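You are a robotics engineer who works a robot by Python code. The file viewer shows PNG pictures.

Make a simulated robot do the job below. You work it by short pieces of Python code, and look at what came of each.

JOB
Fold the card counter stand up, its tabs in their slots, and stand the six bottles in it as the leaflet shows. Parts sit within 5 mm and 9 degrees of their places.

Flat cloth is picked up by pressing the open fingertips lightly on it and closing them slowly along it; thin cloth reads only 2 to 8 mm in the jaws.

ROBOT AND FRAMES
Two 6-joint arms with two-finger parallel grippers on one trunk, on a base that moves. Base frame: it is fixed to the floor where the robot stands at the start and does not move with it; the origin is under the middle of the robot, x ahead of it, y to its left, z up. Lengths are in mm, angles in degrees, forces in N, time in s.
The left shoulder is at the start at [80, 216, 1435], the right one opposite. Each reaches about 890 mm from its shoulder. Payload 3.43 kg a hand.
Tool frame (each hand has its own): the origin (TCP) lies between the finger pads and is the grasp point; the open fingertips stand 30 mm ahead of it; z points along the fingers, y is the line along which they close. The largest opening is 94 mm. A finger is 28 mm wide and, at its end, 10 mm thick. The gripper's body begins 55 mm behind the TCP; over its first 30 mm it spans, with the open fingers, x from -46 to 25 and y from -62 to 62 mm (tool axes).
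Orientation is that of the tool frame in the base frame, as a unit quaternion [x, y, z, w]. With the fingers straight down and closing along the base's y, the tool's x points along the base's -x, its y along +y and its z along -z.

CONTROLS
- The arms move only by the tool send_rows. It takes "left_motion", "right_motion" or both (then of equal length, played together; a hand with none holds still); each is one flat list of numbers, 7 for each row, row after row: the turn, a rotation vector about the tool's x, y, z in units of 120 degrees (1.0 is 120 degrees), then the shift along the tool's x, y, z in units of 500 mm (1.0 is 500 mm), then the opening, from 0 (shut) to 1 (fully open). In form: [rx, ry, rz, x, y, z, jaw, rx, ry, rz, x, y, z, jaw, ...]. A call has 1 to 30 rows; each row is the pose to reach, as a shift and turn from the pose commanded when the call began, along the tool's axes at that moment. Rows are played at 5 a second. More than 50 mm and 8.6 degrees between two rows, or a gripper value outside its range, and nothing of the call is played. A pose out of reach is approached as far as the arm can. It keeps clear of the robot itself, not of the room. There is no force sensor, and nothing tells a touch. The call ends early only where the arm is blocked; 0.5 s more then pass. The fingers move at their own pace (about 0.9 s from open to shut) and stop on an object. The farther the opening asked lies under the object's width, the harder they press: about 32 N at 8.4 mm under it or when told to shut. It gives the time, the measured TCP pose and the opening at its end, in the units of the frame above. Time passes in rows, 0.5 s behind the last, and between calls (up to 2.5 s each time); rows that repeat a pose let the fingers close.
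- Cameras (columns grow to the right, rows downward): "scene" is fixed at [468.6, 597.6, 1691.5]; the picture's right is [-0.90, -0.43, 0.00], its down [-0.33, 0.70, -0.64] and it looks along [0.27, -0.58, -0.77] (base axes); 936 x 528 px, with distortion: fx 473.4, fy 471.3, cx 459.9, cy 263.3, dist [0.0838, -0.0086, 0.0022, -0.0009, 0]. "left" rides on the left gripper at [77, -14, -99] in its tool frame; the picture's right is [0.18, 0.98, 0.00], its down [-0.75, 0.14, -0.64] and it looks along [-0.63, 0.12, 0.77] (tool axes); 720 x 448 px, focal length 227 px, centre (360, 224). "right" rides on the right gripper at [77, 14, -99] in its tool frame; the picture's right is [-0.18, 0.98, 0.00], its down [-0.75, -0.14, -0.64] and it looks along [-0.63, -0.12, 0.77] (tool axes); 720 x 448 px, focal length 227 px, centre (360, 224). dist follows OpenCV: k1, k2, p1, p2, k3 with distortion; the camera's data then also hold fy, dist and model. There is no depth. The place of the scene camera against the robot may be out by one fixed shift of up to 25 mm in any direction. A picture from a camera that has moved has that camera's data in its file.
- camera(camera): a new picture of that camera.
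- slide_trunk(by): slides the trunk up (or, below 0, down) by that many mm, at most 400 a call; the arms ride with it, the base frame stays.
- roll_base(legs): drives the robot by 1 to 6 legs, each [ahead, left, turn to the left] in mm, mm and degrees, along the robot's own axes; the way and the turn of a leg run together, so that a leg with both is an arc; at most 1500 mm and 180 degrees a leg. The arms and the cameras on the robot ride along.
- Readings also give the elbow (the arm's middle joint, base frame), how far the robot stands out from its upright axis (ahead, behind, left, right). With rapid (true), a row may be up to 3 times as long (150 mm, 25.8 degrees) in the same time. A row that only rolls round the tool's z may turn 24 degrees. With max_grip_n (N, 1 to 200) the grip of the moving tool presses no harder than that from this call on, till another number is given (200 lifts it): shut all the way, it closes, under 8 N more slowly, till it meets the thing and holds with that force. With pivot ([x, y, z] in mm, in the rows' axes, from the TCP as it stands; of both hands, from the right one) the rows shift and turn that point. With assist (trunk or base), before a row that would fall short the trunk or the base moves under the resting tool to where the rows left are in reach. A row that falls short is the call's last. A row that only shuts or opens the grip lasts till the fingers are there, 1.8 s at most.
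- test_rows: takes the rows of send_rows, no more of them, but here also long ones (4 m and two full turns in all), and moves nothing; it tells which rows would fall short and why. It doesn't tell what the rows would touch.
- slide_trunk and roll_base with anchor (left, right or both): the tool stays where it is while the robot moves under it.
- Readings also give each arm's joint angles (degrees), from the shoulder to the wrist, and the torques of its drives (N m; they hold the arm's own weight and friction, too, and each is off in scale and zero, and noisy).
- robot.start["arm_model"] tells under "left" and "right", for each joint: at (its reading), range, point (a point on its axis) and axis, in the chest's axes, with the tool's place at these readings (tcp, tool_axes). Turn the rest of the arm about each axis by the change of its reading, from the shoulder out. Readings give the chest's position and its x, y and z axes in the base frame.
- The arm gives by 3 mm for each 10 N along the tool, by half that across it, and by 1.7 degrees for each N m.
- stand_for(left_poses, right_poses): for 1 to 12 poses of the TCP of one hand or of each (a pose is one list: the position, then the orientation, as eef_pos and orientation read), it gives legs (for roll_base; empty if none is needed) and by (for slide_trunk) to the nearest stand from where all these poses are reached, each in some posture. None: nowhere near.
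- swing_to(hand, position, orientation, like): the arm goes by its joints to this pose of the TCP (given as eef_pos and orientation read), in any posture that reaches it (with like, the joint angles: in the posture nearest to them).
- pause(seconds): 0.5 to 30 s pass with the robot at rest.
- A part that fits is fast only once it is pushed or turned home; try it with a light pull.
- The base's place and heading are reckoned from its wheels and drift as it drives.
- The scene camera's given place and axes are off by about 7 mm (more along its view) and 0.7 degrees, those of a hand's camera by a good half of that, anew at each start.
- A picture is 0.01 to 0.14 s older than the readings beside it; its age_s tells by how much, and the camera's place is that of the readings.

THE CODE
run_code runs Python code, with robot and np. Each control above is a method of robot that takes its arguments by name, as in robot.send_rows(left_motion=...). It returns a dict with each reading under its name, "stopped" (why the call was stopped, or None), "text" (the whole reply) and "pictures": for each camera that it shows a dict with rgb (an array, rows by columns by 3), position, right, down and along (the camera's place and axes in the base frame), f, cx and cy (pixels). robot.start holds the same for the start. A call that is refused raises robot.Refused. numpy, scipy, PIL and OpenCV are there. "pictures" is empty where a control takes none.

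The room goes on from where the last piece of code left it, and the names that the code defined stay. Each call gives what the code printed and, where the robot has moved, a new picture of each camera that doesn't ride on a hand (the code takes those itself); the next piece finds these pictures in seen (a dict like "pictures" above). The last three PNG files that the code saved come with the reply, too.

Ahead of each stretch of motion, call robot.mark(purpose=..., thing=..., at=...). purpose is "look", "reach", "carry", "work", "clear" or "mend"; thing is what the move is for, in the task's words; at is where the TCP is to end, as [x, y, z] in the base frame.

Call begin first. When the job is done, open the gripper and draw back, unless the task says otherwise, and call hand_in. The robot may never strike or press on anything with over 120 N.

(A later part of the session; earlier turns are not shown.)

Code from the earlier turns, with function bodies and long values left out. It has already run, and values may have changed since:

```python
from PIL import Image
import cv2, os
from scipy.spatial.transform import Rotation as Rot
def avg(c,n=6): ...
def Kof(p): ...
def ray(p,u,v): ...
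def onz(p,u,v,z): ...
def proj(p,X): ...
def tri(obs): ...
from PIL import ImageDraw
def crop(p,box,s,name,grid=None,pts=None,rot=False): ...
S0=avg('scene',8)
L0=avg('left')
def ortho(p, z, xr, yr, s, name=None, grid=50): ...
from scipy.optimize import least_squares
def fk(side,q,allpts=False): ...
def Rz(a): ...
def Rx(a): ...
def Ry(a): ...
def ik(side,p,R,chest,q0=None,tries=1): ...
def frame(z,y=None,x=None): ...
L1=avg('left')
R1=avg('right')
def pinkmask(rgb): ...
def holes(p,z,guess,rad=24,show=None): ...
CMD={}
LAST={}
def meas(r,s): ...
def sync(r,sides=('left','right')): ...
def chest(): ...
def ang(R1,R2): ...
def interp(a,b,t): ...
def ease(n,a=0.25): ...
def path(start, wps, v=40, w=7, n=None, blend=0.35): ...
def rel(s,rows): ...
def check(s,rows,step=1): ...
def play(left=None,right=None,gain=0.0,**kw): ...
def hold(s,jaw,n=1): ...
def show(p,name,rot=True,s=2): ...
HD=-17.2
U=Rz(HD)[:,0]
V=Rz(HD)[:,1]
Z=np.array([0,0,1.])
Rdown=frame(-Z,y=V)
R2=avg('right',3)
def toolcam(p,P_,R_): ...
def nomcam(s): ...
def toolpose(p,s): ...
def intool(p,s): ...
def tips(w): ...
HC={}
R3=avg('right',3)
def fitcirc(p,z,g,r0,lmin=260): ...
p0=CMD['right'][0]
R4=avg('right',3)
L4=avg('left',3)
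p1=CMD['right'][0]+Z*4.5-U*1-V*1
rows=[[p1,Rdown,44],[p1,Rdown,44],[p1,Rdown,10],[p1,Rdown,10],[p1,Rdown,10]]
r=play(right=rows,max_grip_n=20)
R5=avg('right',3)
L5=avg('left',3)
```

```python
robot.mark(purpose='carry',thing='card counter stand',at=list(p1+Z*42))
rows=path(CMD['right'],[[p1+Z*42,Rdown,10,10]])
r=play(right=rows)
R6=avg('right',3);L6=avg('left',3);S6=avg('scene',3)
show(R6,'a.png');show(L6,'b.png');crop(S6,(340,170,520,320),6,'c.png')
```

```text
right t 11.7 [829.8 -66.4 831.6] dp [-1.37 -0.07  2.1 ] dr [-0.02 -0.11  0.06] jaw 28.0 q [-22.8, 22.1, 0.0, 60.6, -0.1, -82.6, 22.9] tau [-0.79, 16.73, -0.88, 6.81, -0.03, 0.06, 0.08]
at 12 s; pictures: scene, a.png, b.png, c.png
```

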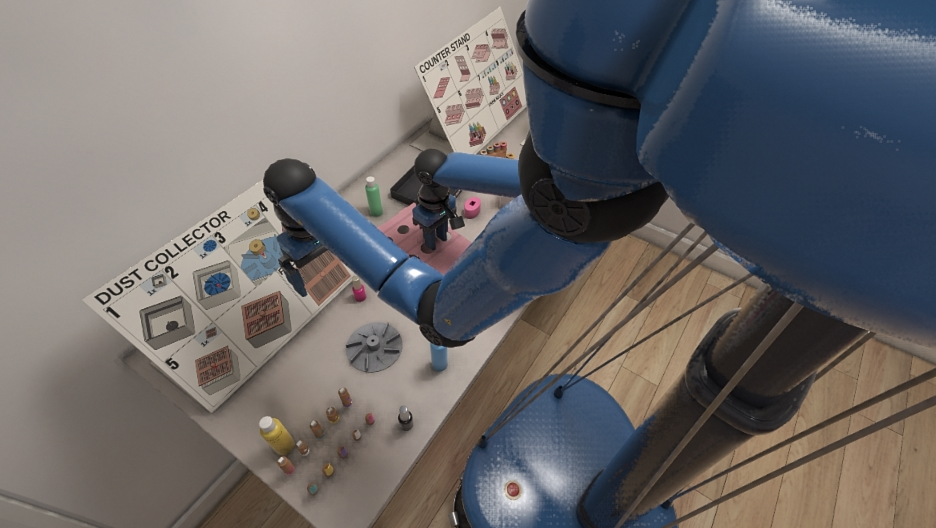

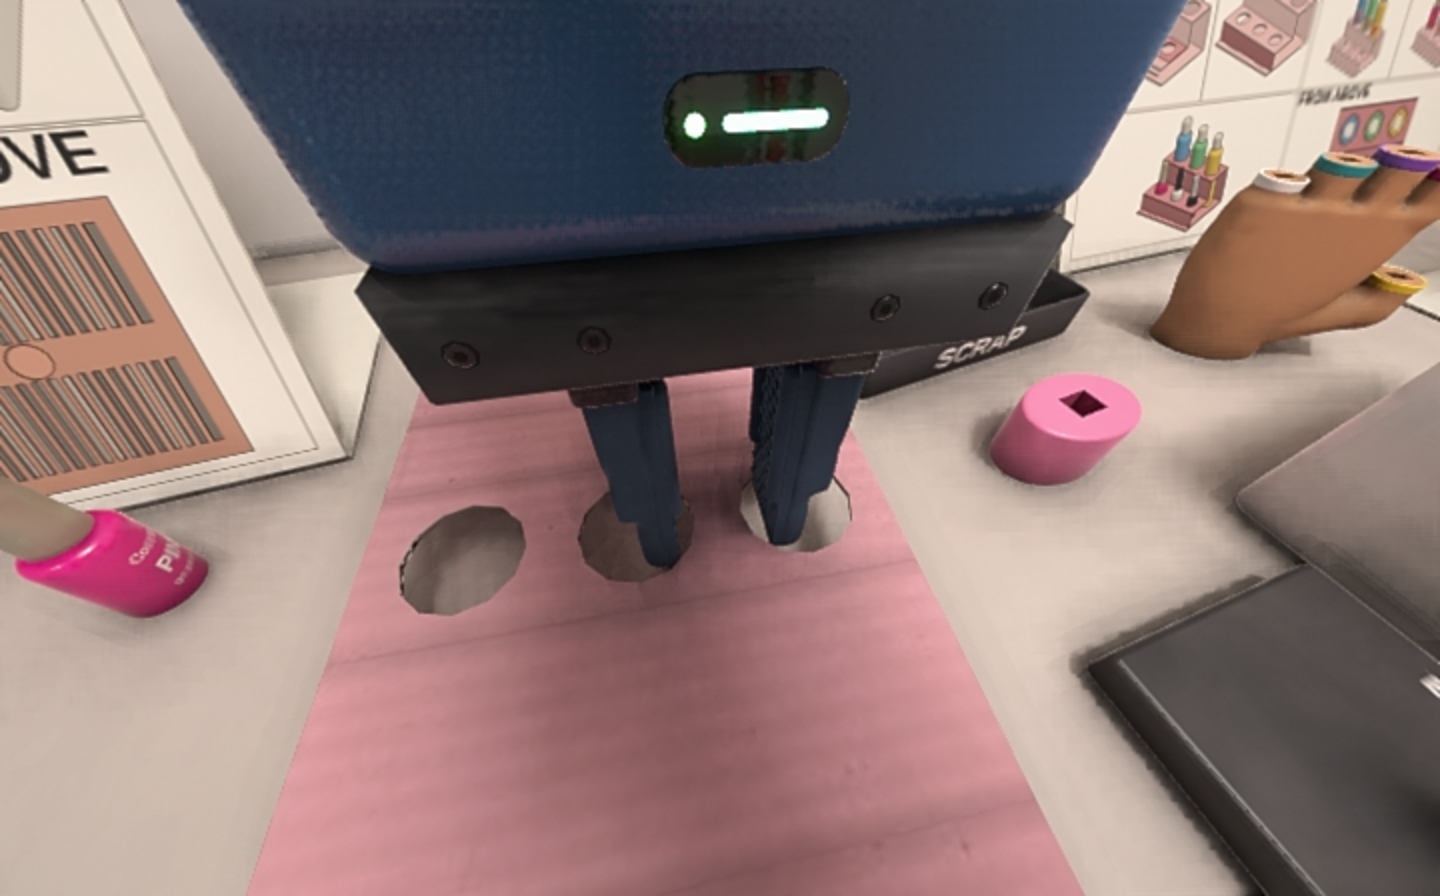

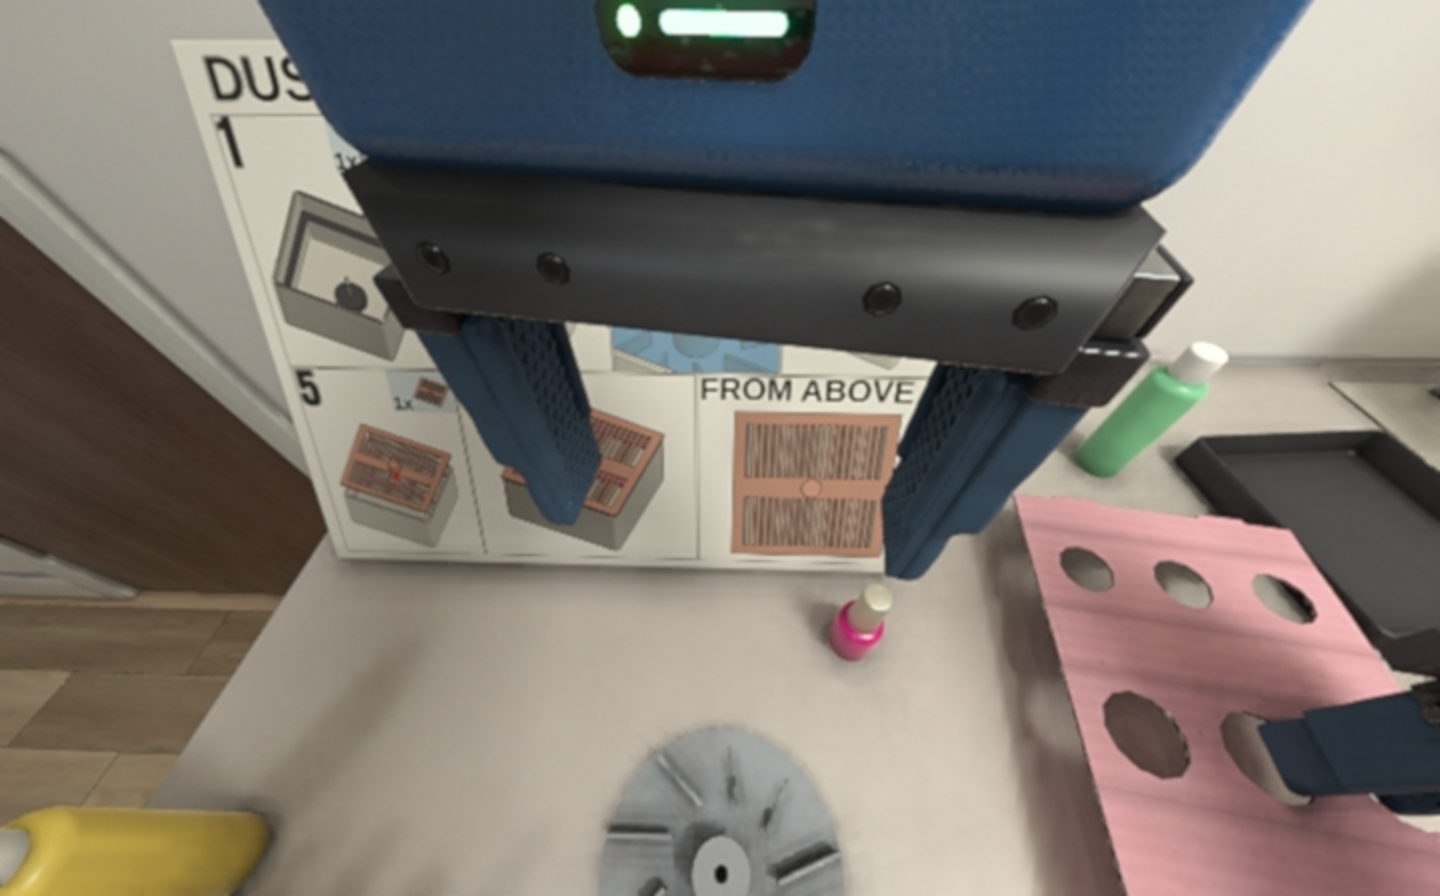

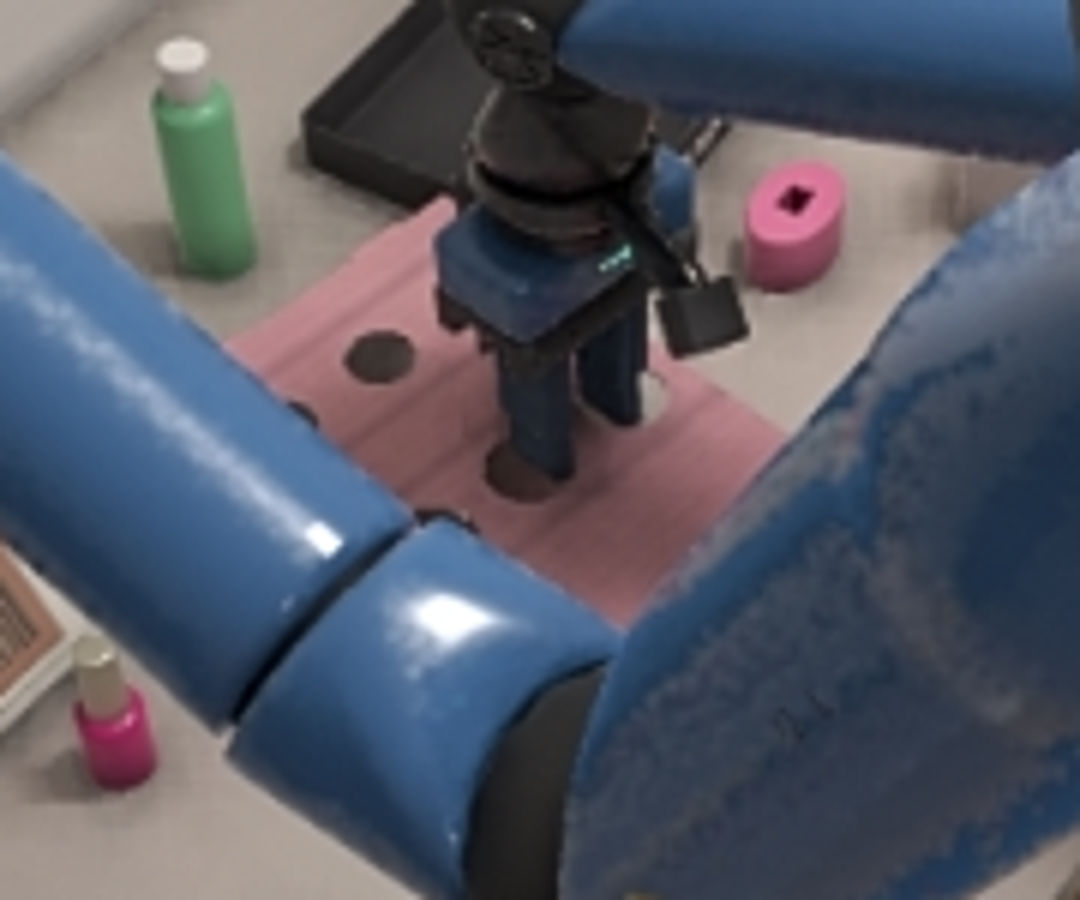

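```python
def orthoF(p,O,A,B,ar,br,s,name=None,grid=10,lab=2):
    # plane through O; picture up = +A, left = +B
    As=np.arange(ar[1],ar[0],-1/s); Bs=np.arange(br[1],br[0],-1/s)
    Bm,Am=np.meshgrid(Bs,As)
    X=O+Am.ravel()[:,None]*A+Bm.ravel()[:,None]*B-np.array(p['position'])
    c=np.stack([X@np.array(p['right']),X@np.array(p['down']),X@np.array(p['along'])],1)
    x=c[:,0]/np.maximum(c[:,2],1e-3);y=c[:,1]/np.maximum(c[:,2],1e-3)
    d=p.get('dist')
    if d is not None:
        r2=x*x+y*y;k=1+d[0]*r2+d[1]*r2*r2
        x,y=x*k+2*d[2]*x*y+d[3]*(r2+2*x*x),y*k+d[2]*(r2+2*y*y)+2*d[3]*x*y
    u=(x*p['f']+p['cx']).reshape(Am.shape).astype(np.float32);v=(y*p.get('fy',p['f'])+p['cy']).reshape(Am.shape).astype(np.float32)
    im=Image.fromarray(cv2.remap(p['rgb'],u,v,cv2.INTER_CUBIC))
    if grid:
        dr=ImageDraw.Draw(im)
        for ga in range(int(np.ceil(ar[0]/grid))*grid,int(ar[1])+1,grid):
            for gb in range(int(np.ceil(br[0]/grid))*grid,int(br[1])+1,grid):
                U_,V_=(br[1]-gb)*s,(ar[1]-ga)*s
                dr.line([U_-1,V_,U_+1,V_],fill=(0,90,255));dr.line([U_,V_-1,U_,V_+1],fill=(0,90,255))
            if ga%(grid*lab)==0: dr.text((2,(ar[1]-ga)*s-5),str(ga),fill=(0,90,255))
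        for gb in range(int(np.ceil(br[0]/grid))*grid,int(br[1])+1,grid):
            if gb%(grid*lab)==0: dr.text(((br[1]-gb)*s-5,2),str(gb),fill=(0,90,255))
    if name: im.save(name)
    return im
O=np.array([836.9,-40.2,758.5])
def prof(p,O,vr,ar=(-230,160),A=U,B=V):
    im=np.array(orthoF(p,O,A,B,ar,vr,4,grid=0)).astype(float); return ar[1]-np.arange(im.shape[0])/4,im.mean(1)
import matplotlib; matplotlib.use('Agg')
```

```text
Traceback (most recent call last):
  File "code18", line 29, in <module>
    import matplotlib; matplotlib.use('Agg')
    ^^^^^^^^^^^^^^^^^
ModuleNotFoundError: No module named 'matplotlib'
at 12 s; pictures: none, as the robot has not moved
```

```python
ims=[orthoF(R1,O,U,V,(-230,160),(-100,100),3),orthoF(R2,O,U,V,(-230,160),(-100,100),3)]
def side(ims,name):
    W=sum(i.width for i in ims);H=max(i.height for i in ims);o=Image.new('RGB',(W,H));x=0
    for i in ims:o.paste(i,(x,0));x+=i.width
    o.save(name)
side(ims,'a.png')
side([orthoF(L0,O+[1,0,5],U,V,(-230,160),(-100,100),3),orthoF(L1,O+[1,-2,6],U,V,(-230,160),(-100,100),3)],'b.png')
side([orthoF(S0,np.array([874,-76,765.]),Rz(-18.1)[:,0],Rz(-18.1)[:,1],(-230,160),(-100,100),3),orthoF(R6,O+[1,0,42],U,V,(-230,160),(-100,100),3)],'c.png')
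```

```text
at 12 s; pictures: a.png, b.png, c.png
```

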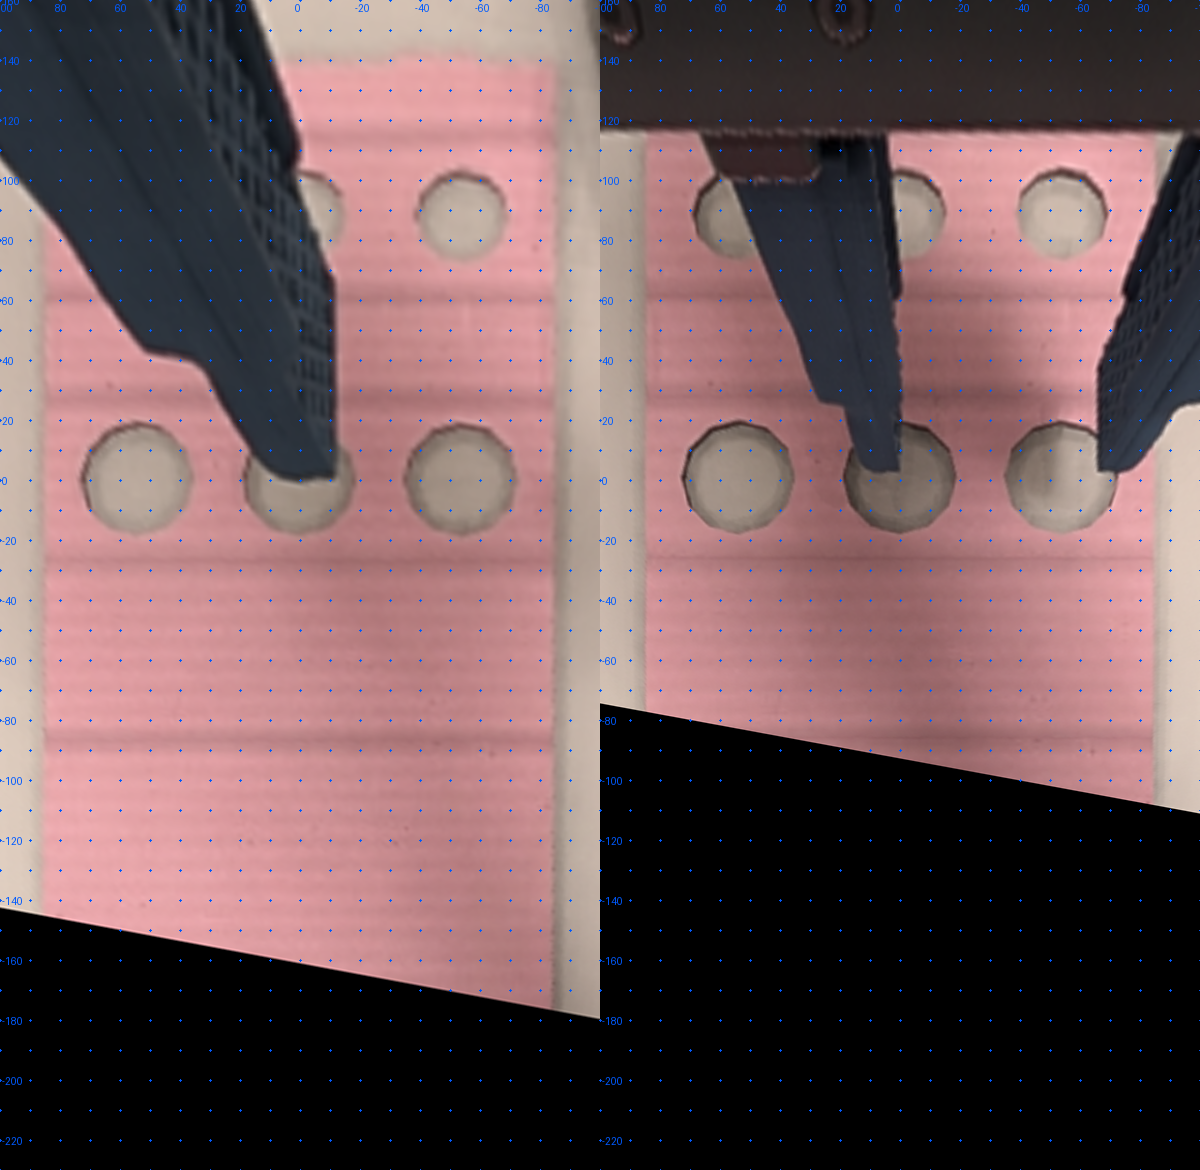

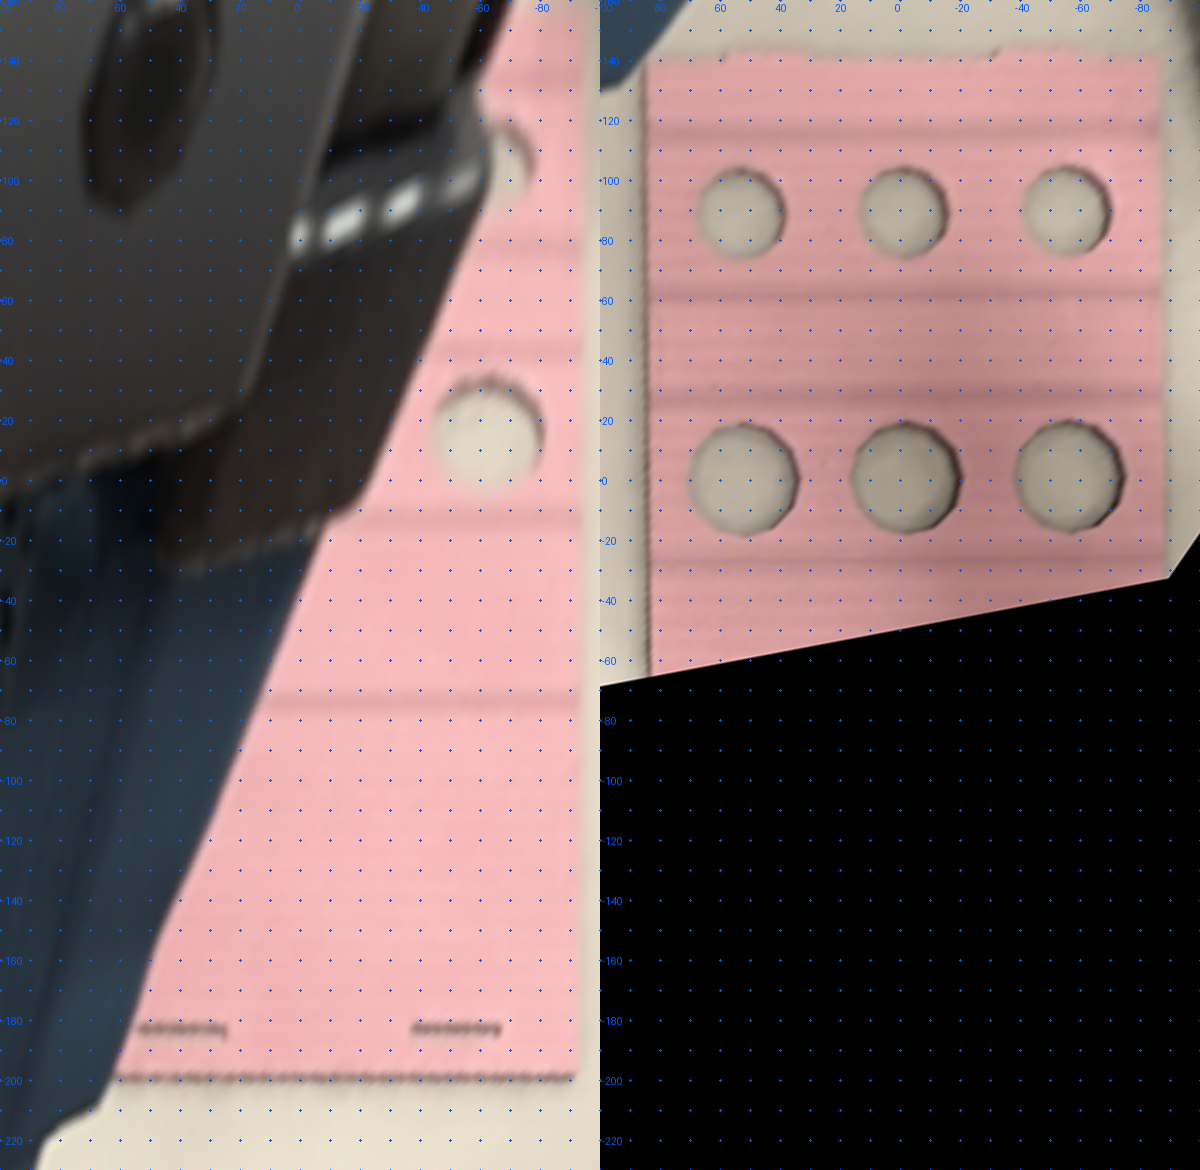

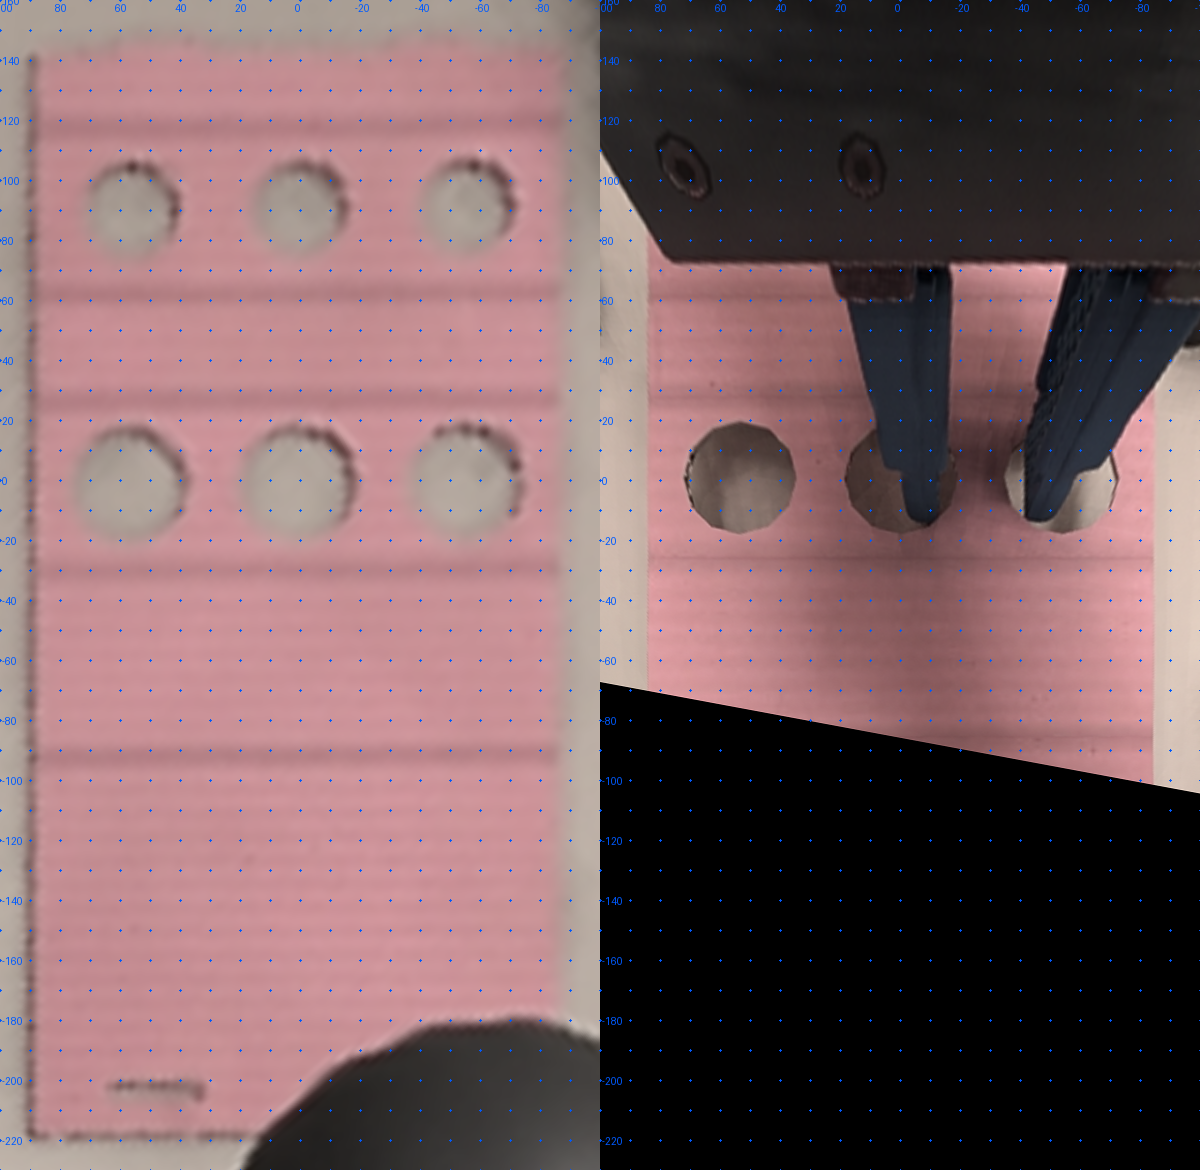

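```python
W0=np.array([340.3,117.6,0])
def w2b(X,Y,z): return W0+X*U+Y*V+z*Z
def b2w(p): d=np.array(p)-W0; return np.array([d@U,d@V,d[2]])
LEN=[124,60.2,53.8,34.2,54,24.7]; HW=84.5
def tdir(phi): return np.cos(np.radians(phi))*U+np.sin(np.radians(phi))*Z
def chain(C1,phi0,th):
    phi=phi0+np.r_[0,np.cumsum(th)]; pts=[C1-LEN[0]*tdir(phi0),C1]
    for i in range(1,6): pts.append(pts[-1]+LEN[i]*tdir(phi[i]))
    return np.array(pts),phi
def pinch(s,C1,phi0,th,panel,along,depth,xs=1):
    pts,phi=chain(C1,phi0,th); sg=1 if s=='left' else -1; t=tdir(phi[panel])
    return pts[panel]+along*t+sg*V*(HW-depth+30),frame(-sg*V,x=xs*t)
def webpose(C1,phi0):
    t=tdir(phi0); n=tdir(phi0+90)
    return C1+87.1*t-26.8*V+28.7*n,frame(-n,y=V)
print(b2w(CMD['right'][0]),b2w(CMD['left'][0]))
ch=chest()
for z,X,phi0 in ((1000,433,20),(990,420,25),(1020,420,25)):
    C1=w2b(X,-4,z); print(z,X,phi0)
    print(' web',ik('right',*webpose(C1,phi0),ch,q0=LAST['right_joint angles']))
    print(' L',ik('left',*pinch('left',C1,phi0,[0]*5,0,124-29,32,-1),ch,q0=[15,0,0,90,88,-105,0]))
    q=[-15,0,0,90,88,-105,-160]
    for ph,th in ((phi0,[0,0,0,0,0]),(10,[50,0,0,0,0]),(0,[100,0,0,0,0]),(0,[90,50,0,0,0]),(0,[90,100,0,0,0]),(0,[90,90,50,0,0]),(0,[90,90,105,0,0])):
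        q,e=ik('right',*pinch('right',C1,ph,th,3,17.5,20,1),ch,q0=q); print('  R',th,q.round(),round(e,1))
```

```text
[523.31 -30.55 829.5 ] [528.85 262.42 971.  ]
1000 433 20
 web (array([ -27.63,   14.1 ,    0.  ,  112.03,   -9.64, -108.04,   23.31]), np.float64(8.392941393351679e-14))
 L (array([  12.  ,   -1.7 ,    0.  ,   83.66,   88.28, -102.01,  -28.21]), np.float64(3.1298772787143326e-13))
  R [0, 0, 0, 0, 0] [  10.   15.    0.   85.   82.  -96. -172.] 85.8
  R [50, 0, 0, 0, 0] [  10.   10.    0.  115.   79. -101. -172.] 153.9
  R [100, 0, 0, 0, 0] [  10.   11.    0.  143.   82. -115. -172.] 237.7
  R [90, 50, 0, 0, 0] [  10.   19.    0.  147.   92. -115. -172.] 345.7
  R [90, 100, 0, 0, 0] [  11.   38.    0.  147.  117. -115. -172.] 506.5
  R [90, 90, 50, 0, 0] [ -13.   86.    0.  147.  157. -115. -172.] 586.7
  R [90, 90, 105, 0, 0] [ -55.  124.    0.  147.  164. -115. -172.] 644.2
990 420 25
 web (array([ -30.12,    8.99,    0.  ,  116.92,  -12.65, -103.65,   24.83]), np.float64(2.5496373381737555e-13))
 L (array([  12.45,   -3.03,    0.  ,   82.78,   87.73, -102.38,  -35.48]), np.float64(6.738152760050112e-13))
  R [0, 0, 0, 0, 0] [  10.   13.    0.   91.   81.  -96. -172.] 96.1
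  R [50, 0, 0, 0, 0] [  10.    9.    0.  116.   79. -101. -172.] 157.2
  R [100, 0, 0, 0, 0] [  10.   10.    0.  144.   82. -115. -172.] 241.5
  R [90, 50, 0, 0, 0] [   9.   18.    0.  147.   93. -115. -172.] 350.9
  R [90, 100, 0, 0, 0] [  11.   38.    0.  147.  119. -115. -172.] 511.7
  R [90, 90, 50, 0, 0] [ -17.   87.    0.  147.  159. -115. -172.] 589.5
  R [90, 90, 105, 0, 0] [ -57.  124.    0.  147.  164. -115. -172.] 645.4
1020 420 25
 web (array([ -30.12,   11.58,    0.  ,  119.69,  -13.  , -108.89,   23.59]), np.float64(1.5666737018431678e-12))
 L (array([  12.45,   -4.22,    0.  ,   89.58,   88.97, -102.54,  -29.75]), np.float64(2.98376290407937e-13))
  R [0, 0, 0, 0, 0] [  10.   14.    0.   92.   83.  -98. -172.] 82.3
  R [50, 0, 0, 0, 0] [  11.   11.    0.  118.   82. -102. -172.] 142.6
  R [100, 0, 0, 0, 0] [  11.   12.    0.  146.   85. -115. -172.] 223.5
  R [90, 50, 0, 0, 0] [  11.   22.    0.  147.   98. -115. -172.] 331.9
  R [90, 100, 0, 0, 0] [  11.   43.    0.  147.  122. -115. -172.] 490.7
  R [90, 90, 50, 0, 0] [ -18.   91.    0.  147.  159. -115. -172.] 567.2
  R [90, 90, 105, 0, 0] [ -57.  124.    0.  147.  164. -115. -172.] 623.0
at 12 s; pictures: none, as the robot has not moved
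```

```python
for z,X,phi0 in ((1000,433,20),(990,420,25),(1020,420,25)):
    C1=w2b(X,-4,z); print(z,X,phi0)
    q=[15,0,0,90,88,-105,160]
    for ph,th in ((phi0,[0,0,0,0,0]),(10,[50,0,0,0,0]),(0,[100,0,0,0,0]),(0,[90,50,0,0,0]),(0,[90,100,0,0,0]),(0,[90,90,50,0,0]),(0,[90,90,105,0,0])):
        q,e=ik('right',*pinch('right',C1,ph,th,3,17.5,20,1),ch,q0=q); print('  R',th,q.round(),round(e,1))
```

```text
1000 433 20
  R [0, 0, 0, 0, 0] [  10.   23.    0.   62.   89. -100.  154.] 0.0
  R [50, 0, 0, 0, 0] [  12.   12.    0.   90.   92. -101.  132.] 0.0
  R [100, 0, 0, 0, 0] [  15.   -1.    0.  109.   94. -104.   98.] 0.0
  R [90, 50, 0, 0, 0] [  16.   -7.    0.  110.   94. -105.   54.] 0.0
  R [90, 100, 0, 0, 0] [  17.   -9.    0.  102.   91. -107.   -7.] 0.0
  R [90, 90, 50, 0, 0] [  17.   -9.    0.  101.   91. -106.  -48.] 0.0
  R [90, 90, 105, 0, 0] [  16.   -6.    0.   98.   91. -106. -103.] 0.0
990 420 25
  R [0, 0, 0, 0, 0] [  11.   19.    0.   67.   89. -100.  151.] 0.0
  R [50, 0, 0, 0, 0] [  12.   10.    0.   91.   92. -102.  131.] 0.0
  R [100, 0, 0, 0, 0] [  15.   -4.    0.  109.   94. -104.   96.] 0.0
  R [90, 50, 0, 0, 0] [  17.   -9.    0.  110.   93. -106.   52.] 0.0
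  R [90, 100, 0, 0, 0] [  18.  -11.    0.  102.   90. -107.   -9.] 0.0
  R [90, 90, 50, 0, 0] [  17.  -10.    0.  101.   90. -107.  -50.] 0.0
  R [90, 90, 105, 0, 0] [  16.   -8.    0.   98.   90. -106. -105.] 0.0
1020 420 25
  R [0, 0, 0, 0, 0] [  11.   18.    0.   73.   90. -100.  157.] 0.0
  R [50, 0, 0, 0, 0] [  12.   10.    0.   95.   93. -101.  136.] 0.0
  R [100, 0, 0, 0, 0] [  15.   -3.    0.  114.   95. -104.  102.] 0.0
  R [90, 50, 0, 0, 0] [  17.   -8.    0.  115.   95. -106.   57.] 0.0
  R [90, 100, 0, 0, 0] [  18.  -11.    0.  107.   92. -107.   -4.] 0.0
  R [90, 90, 50, 0, 0] [  17.  -11.    0.  106.   92. -107.  -44.] 0.0
  R [90, 90, 105, 0, 0] [  16.   -8.    0.  104.   92. -106.  -99.] 0.0
at 12 s; pictures: none, as the robot has not moved
```

```python
C1=w2b(430,-4,1000); PH0=22
pw,Rw=webpose(C1,PH0)
pl,Rl=pinch('left',C1,PH0,[0]*5,0,124-29,-22,-1)
rr=path(CMD['right'],[[pw,Rw,10]],v=22,n=15)
rl=path(CMD['left'],[[pl,Rl,32]],n=len(rr))
rr=path(CMD['right'],[[pw,Rw,10]],v=22,n=len(rl))
check('right',rr);check('left',rl)
robot.mark(purpose='carry',thing='card counter stand',at=list(pw))
r=play(left=rl,right=rr)
R7=avg('right',3);L7=avg('left',3)
show(R7,'a.png');show(L7,'b.png')
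```

```text
right n 15 err 0.0 jump 6 min [ -28.   12.    0.   62.  -11. -107.   23.] max [-23.  22.   0. 114.  -0. -83.  25.] end [ -28.   13.    0.  114.  -11. -107.   24.]
left n 15 err 0.0 jump 7 min [   7.    0.    0.   81.    2. -111.  -31.] max [  22.   17.    0.  100.   87. -109.   -6.] end [  21.    0.    0.   81.   87. -111.  -31.]
left t 15.8 [764.1 124.8 989.7] dp [-0.47 -0.17  0.56] dr [-0.09 -0.08  0.12] jaw 31.8 q [20.8, 0.0, 0.0, 81.7, 86.9, -110.5, -31.0] tau [-0.55, 8.63, 0.1, 6.78, 1.21, -0.29, 0.16]
right t 15.8 [ 807.1  -57.8 1060.3] dp [-1.74  1.88  1.06] dr [-0.26 -0.35  0.17] jaw 10.3 q [-28.7, 12.4, 0.0, 114.6, -11.0, -106.9, 23.6] tau [-0.43, 13.06, -0.95, 6.69, -0.22, 0.49, 0.03]
at 16 s; pictures: scene, a.png, b.png
```

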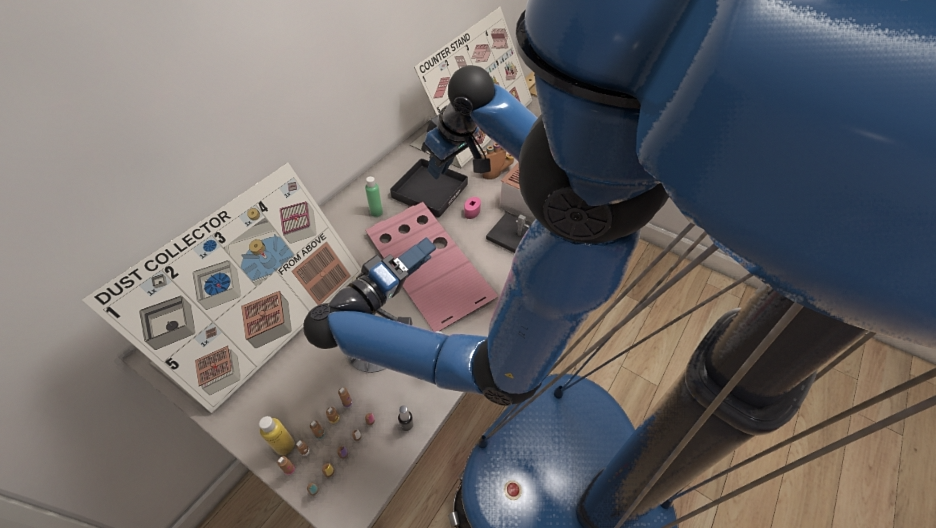

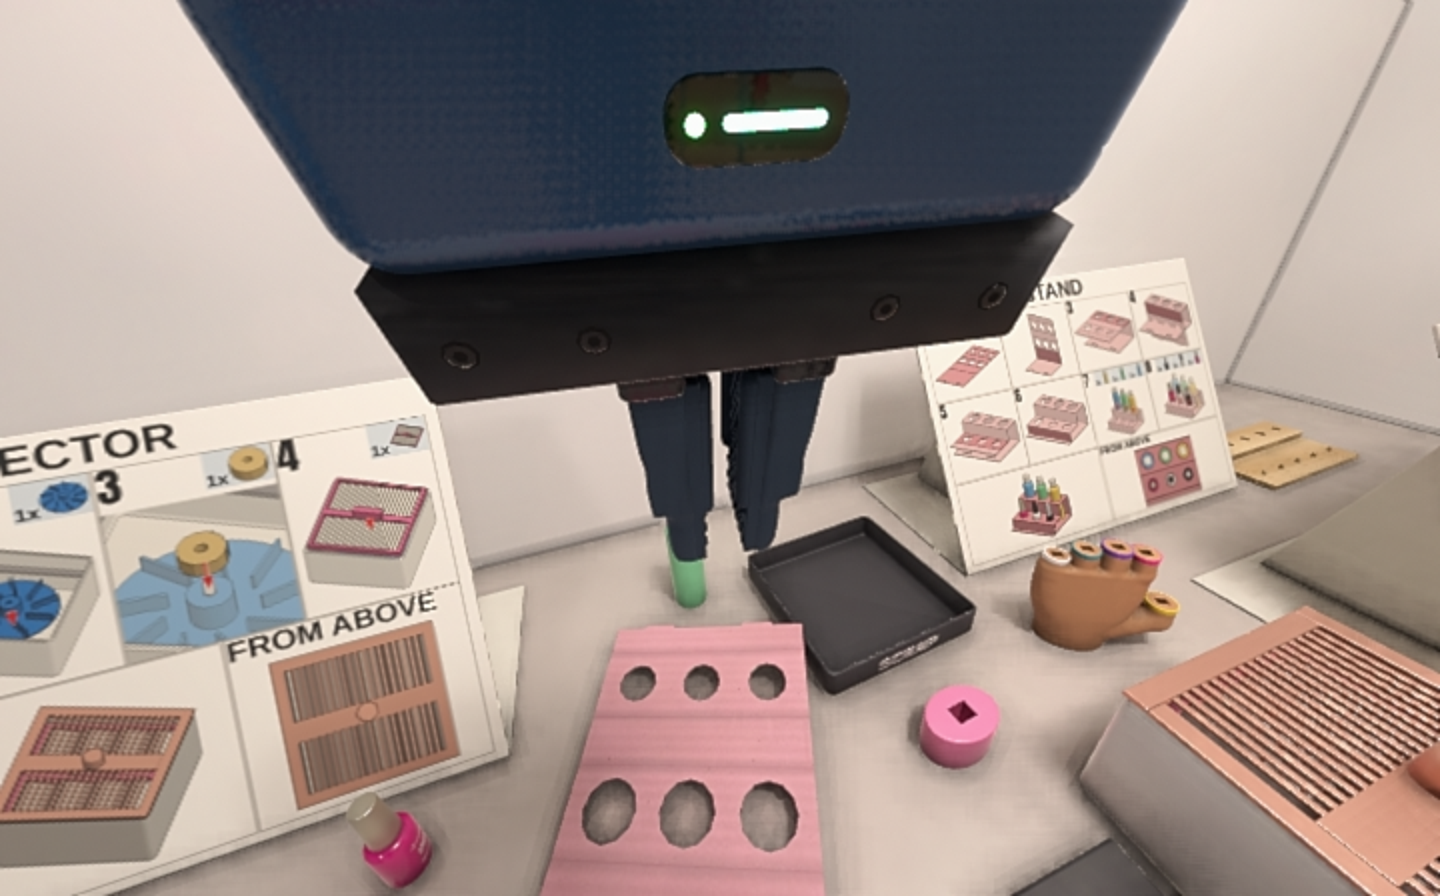

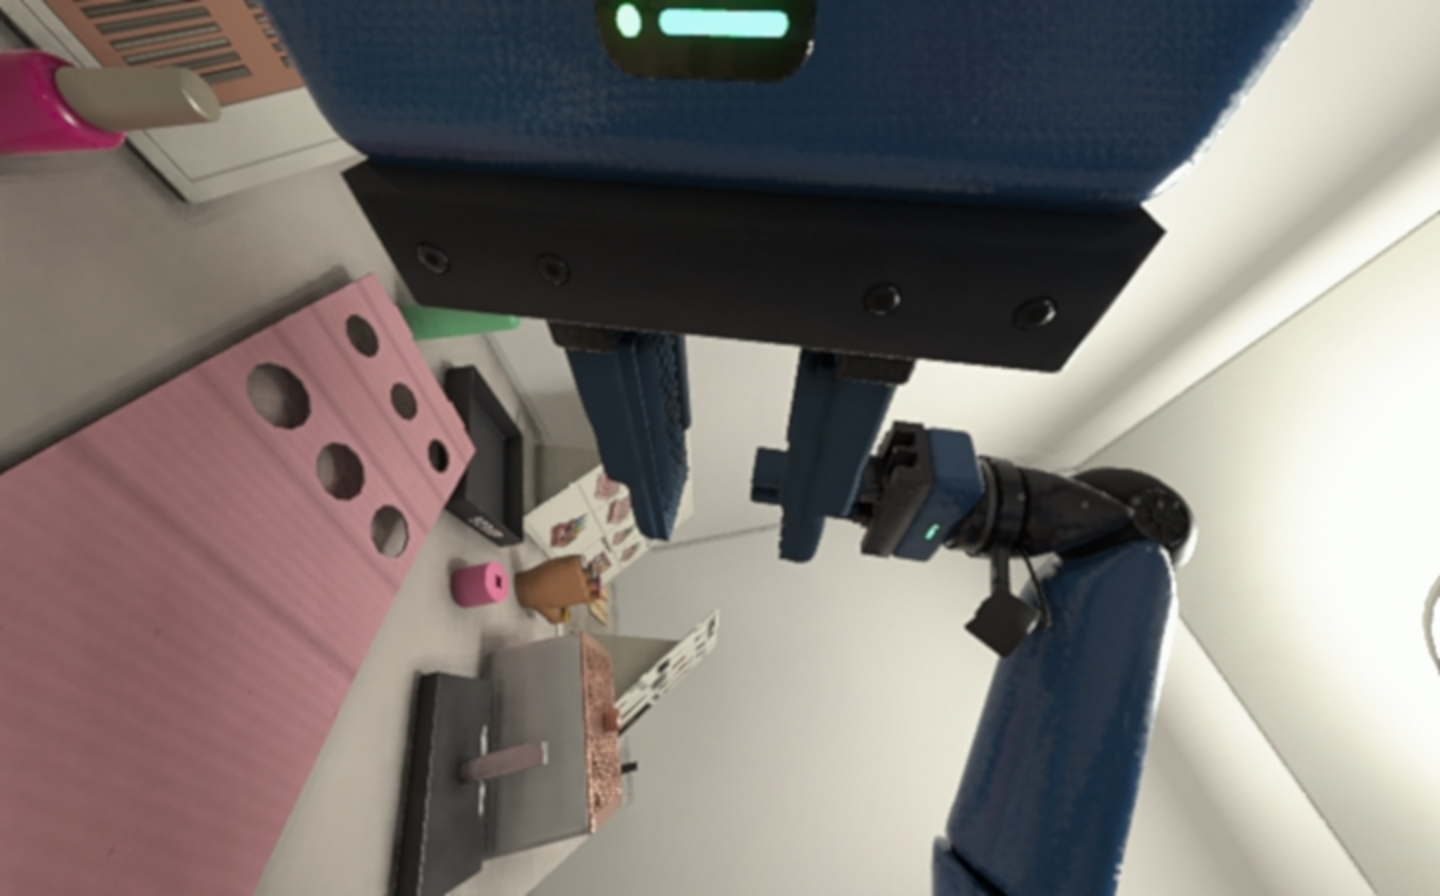

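```python
R7=avg('right',4);L7=avg('left',4);S7=avg('scene',6)
show(R7,'a.png');show(L7,'b.png');crop(S7,(340,150,540,350),6,'c.png',10)
```

```text
at 16 s; pictures: a.png, b.png, c.png
```

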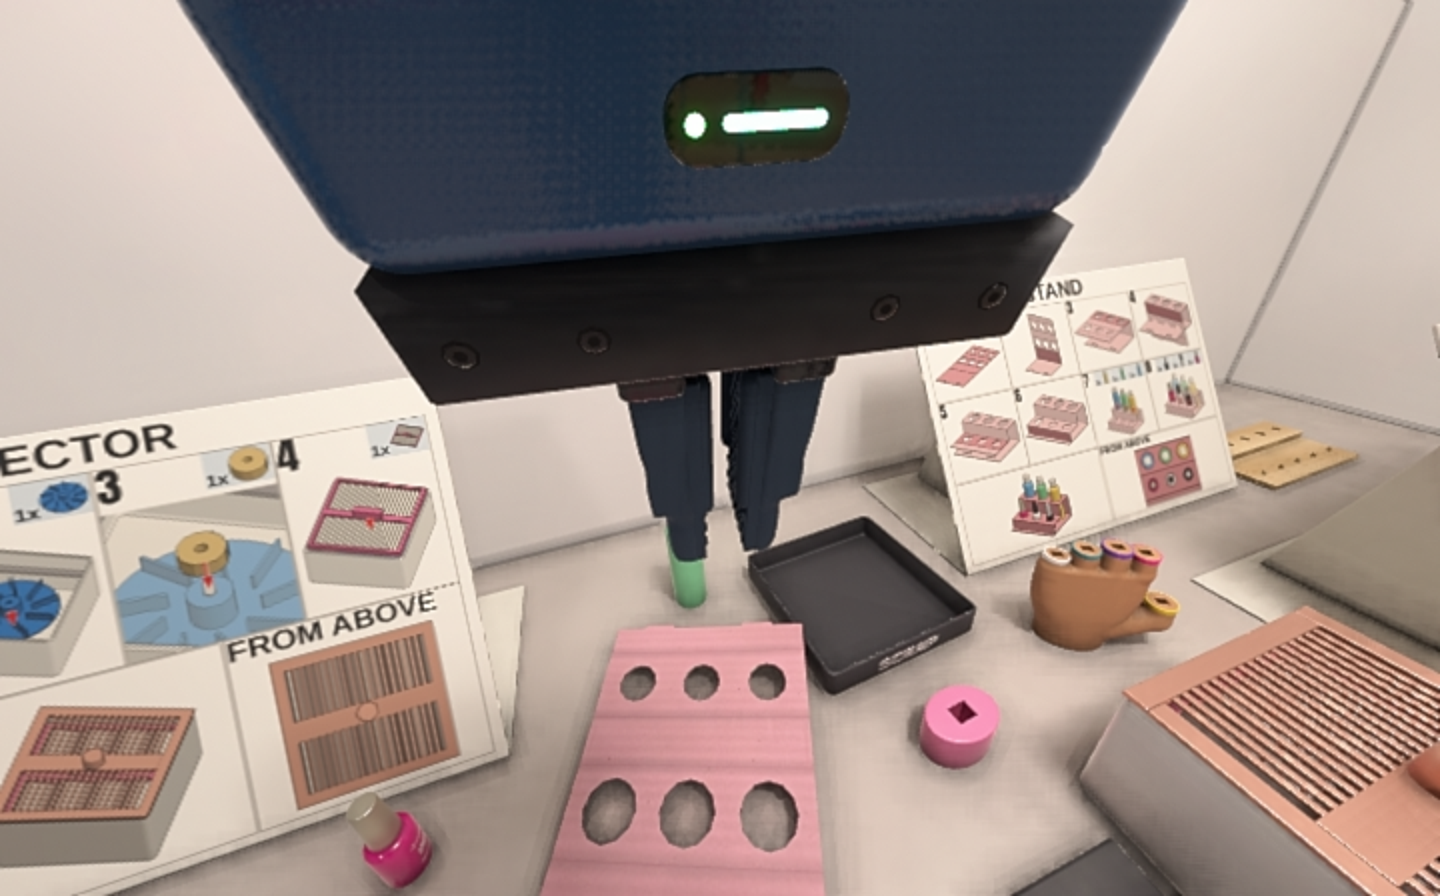

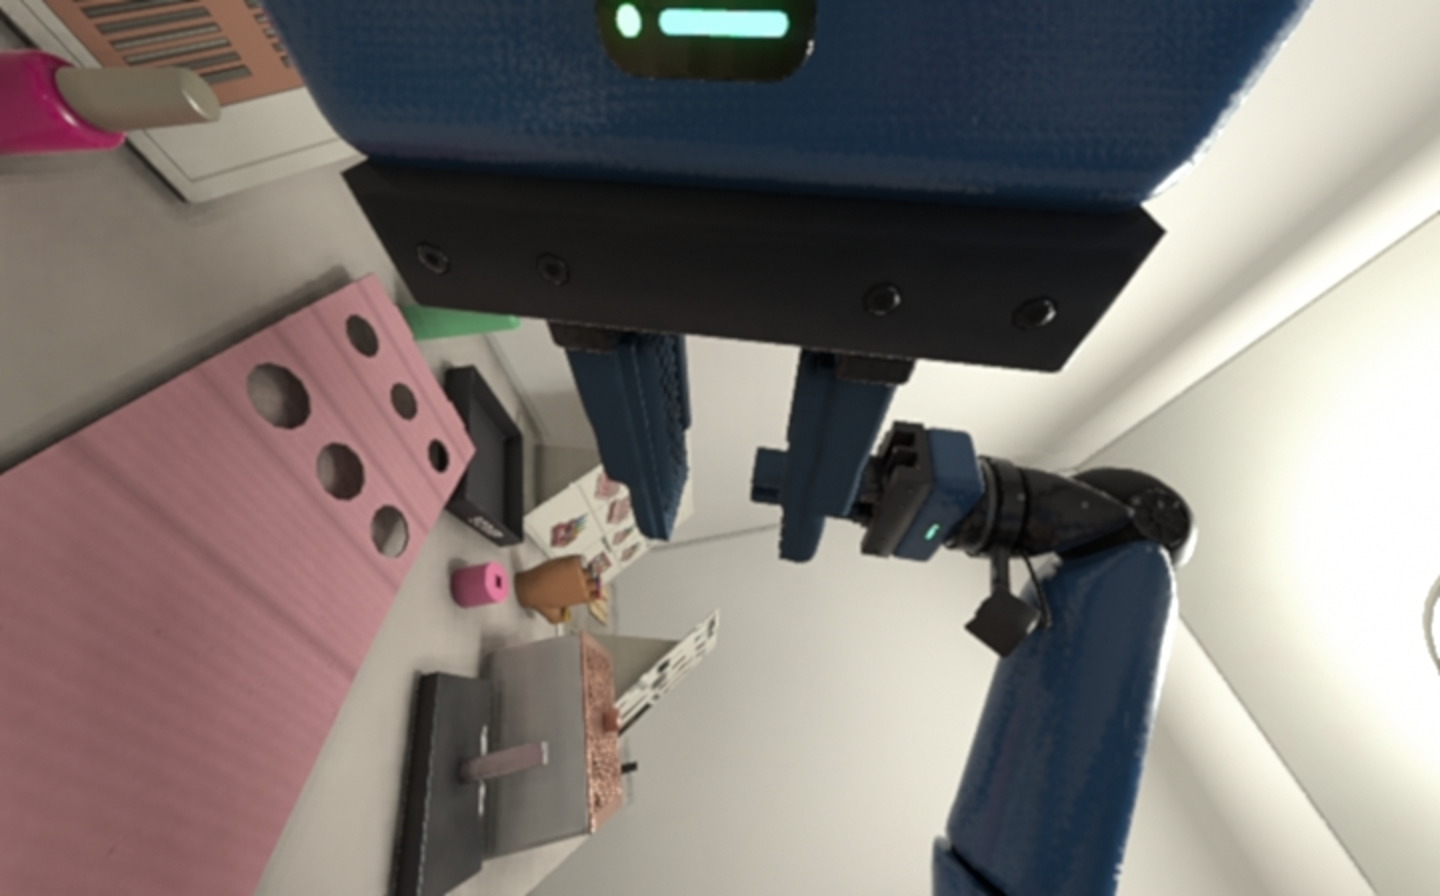

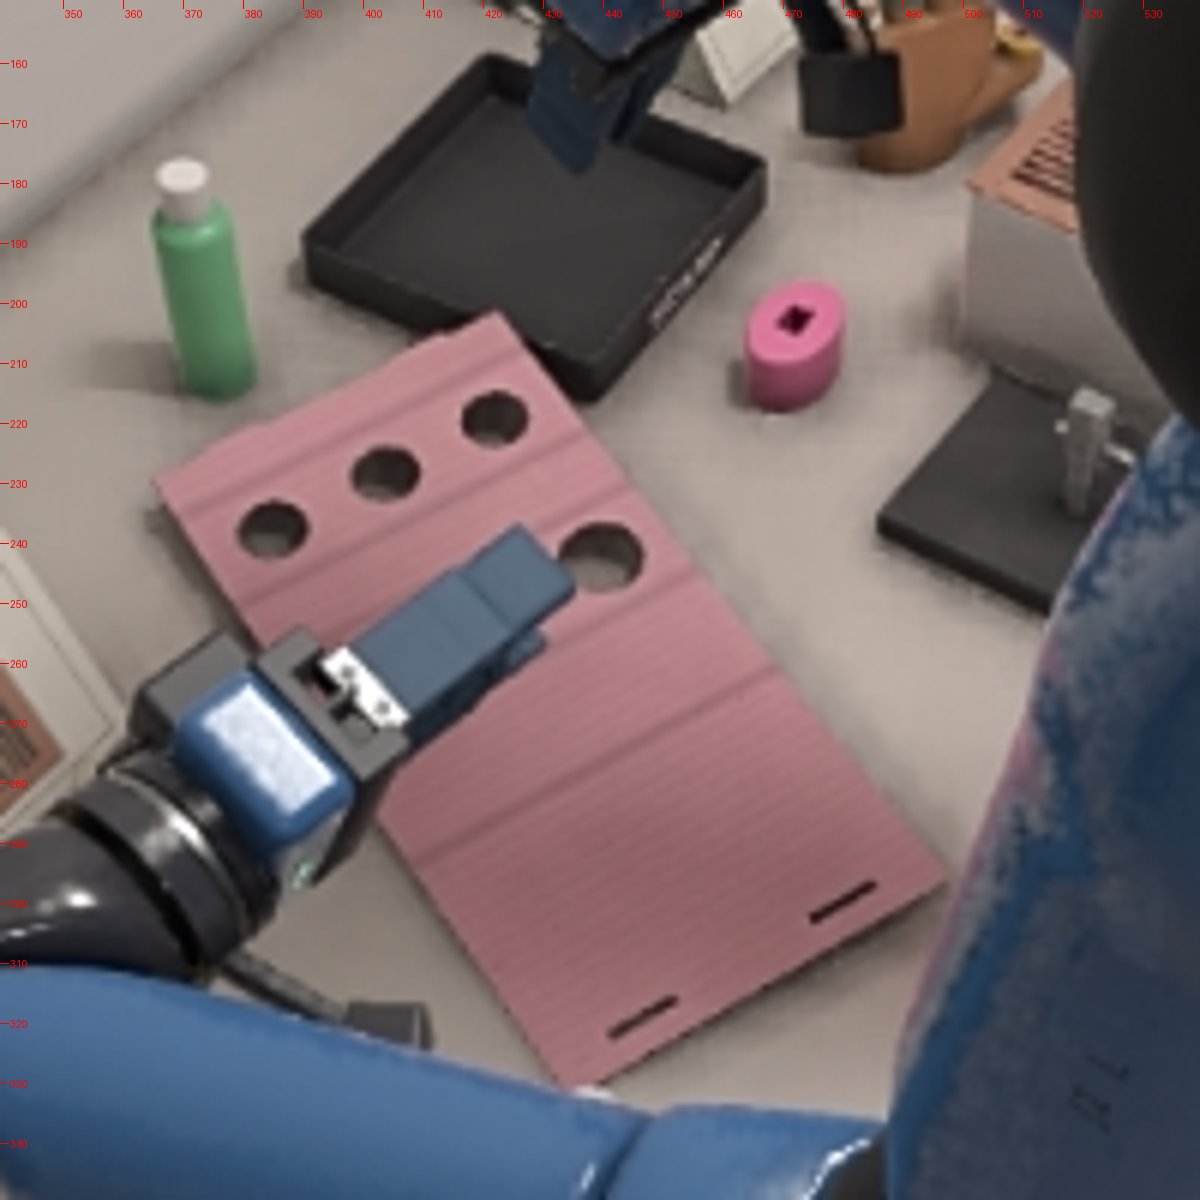

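```python
def un(a): return ((1440-a[0])/2-.5,(896-a[1])/2-.5)
# card points: (u from crease 1, v)
CP=dict(h1=(87.1,53.6),h2=(87.1,0),h3=(87.1,-53.6),g1=(175.2,53.6),g2=(175.2,0),g3=(175.2,-53.6),fl=(226.9,HW),fr=(226.9,-HW),nr=(-124,-HW),c1l=(0,HW),c1r=(0,-HW),s1=(-109.5,45),s2=(-109.5,-45))
oR=dict(h1=(609,812),h2=(687,813),h3=(768,816),g1=(638,683),g2=(702,682),g3=(767,681),fl=(619,629),fr=(802,624))
oL=dict(h1=(279,396),h2=(340,471),h3=(390,531),g1=(362,335),g2=(404,401),g3=(438,456),fl=(372,274),fr=(475,449))
oS=dict(h3=(439.5,242.2),g1=(385,237.6),g2=(403.8,228.2),g3=(422,219.1),fl=(364.4,229.8),fr=(422.3,200.8),nr=(497.2,296.2),c1l=(408.8,293.2),c1r=(468.5,260.6),s1=(446.5,318.8),s2=(479.9,299.6))
def fitcard(obs,x0):
    def f(x):
        R=Rz(HD)@Rot.from_rotvec(x[3:6]).as_matrix(); e=[]
        for p,o in obs:
            for k,uv in o.items(): e+=list(proj(p,x[:3]+R@np.r_[CP[k],0])[0]-uv)
        return np.array(e)
    s=least_squares(f,x0); return s.x,Rz(HD)@Rot.from_rotvec(s.x[3:6]).as_matrix(),np.sqrt(np.mean(s.fun**2))
oR2={k:un(v) for k,v in oR.items()}; oL2={k:un(v) for k,v in oL.items()}
for nm,obs in (('R',[(R7,oR2)]),('L',[(L7,oL2)]),('RL',[(R7,oR2),(L7,oL2)]),('S',[(S7,oS)])):
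    x,R,e=fitcard(obs,np.r_[780,20,840,0,0.3,0]); print(nm,x[:3],np.degrees(x[3:]),round(e,2))
    for k,uv in dict(nl=(-124,HW),nr=(-124,-HW),fl=(227,HW),fr=(227,-HW)).items(): print('   ',k,x[:3]+R@np.r_[uv,0])
```

```text
R [784.54   6.45 766.58] [ -5.2   -3.82 -14.56] 0.22
    nl [723.81 142.68 750.14]
    nr [634.66  -0.23 763.87]
    fl [1021.89  -40.67  777.23]
    fr [ 932.73 -183.59  790.97]
L [782.56  12.83 773.15] [ -6.13  -3.43 -14.86] 0.28
    nl [722.46 149.23 755.85]
    nr [632.62   7.04 772.38]
    fl [1019.74  -35.63  781.43]
    fr [ 929.9  -177.82  797.96]
RL [784.44   7.73 768.96] [ -6.21  -3.74 -14.78] 0.67
    nl [724.18 143.97 750.92]
    nr [634.51   1.69 767.57]
    fl [1021.66  -40.29  778.42]
    fr [ 931.99 -182.57  795.06]
S [813.33 -15.66 793.07] [ -5.47  -3.56 -15.04] 0.43
    nl [753.71 121.06 776.67]
    nr [663.38 -21.04 791.2 ]
    fl [1050.31  -64.84  802.53]
    fr [ 959.99 -206.94  817.06]
at 16 s; pictures: none, as the robot has not moved
```

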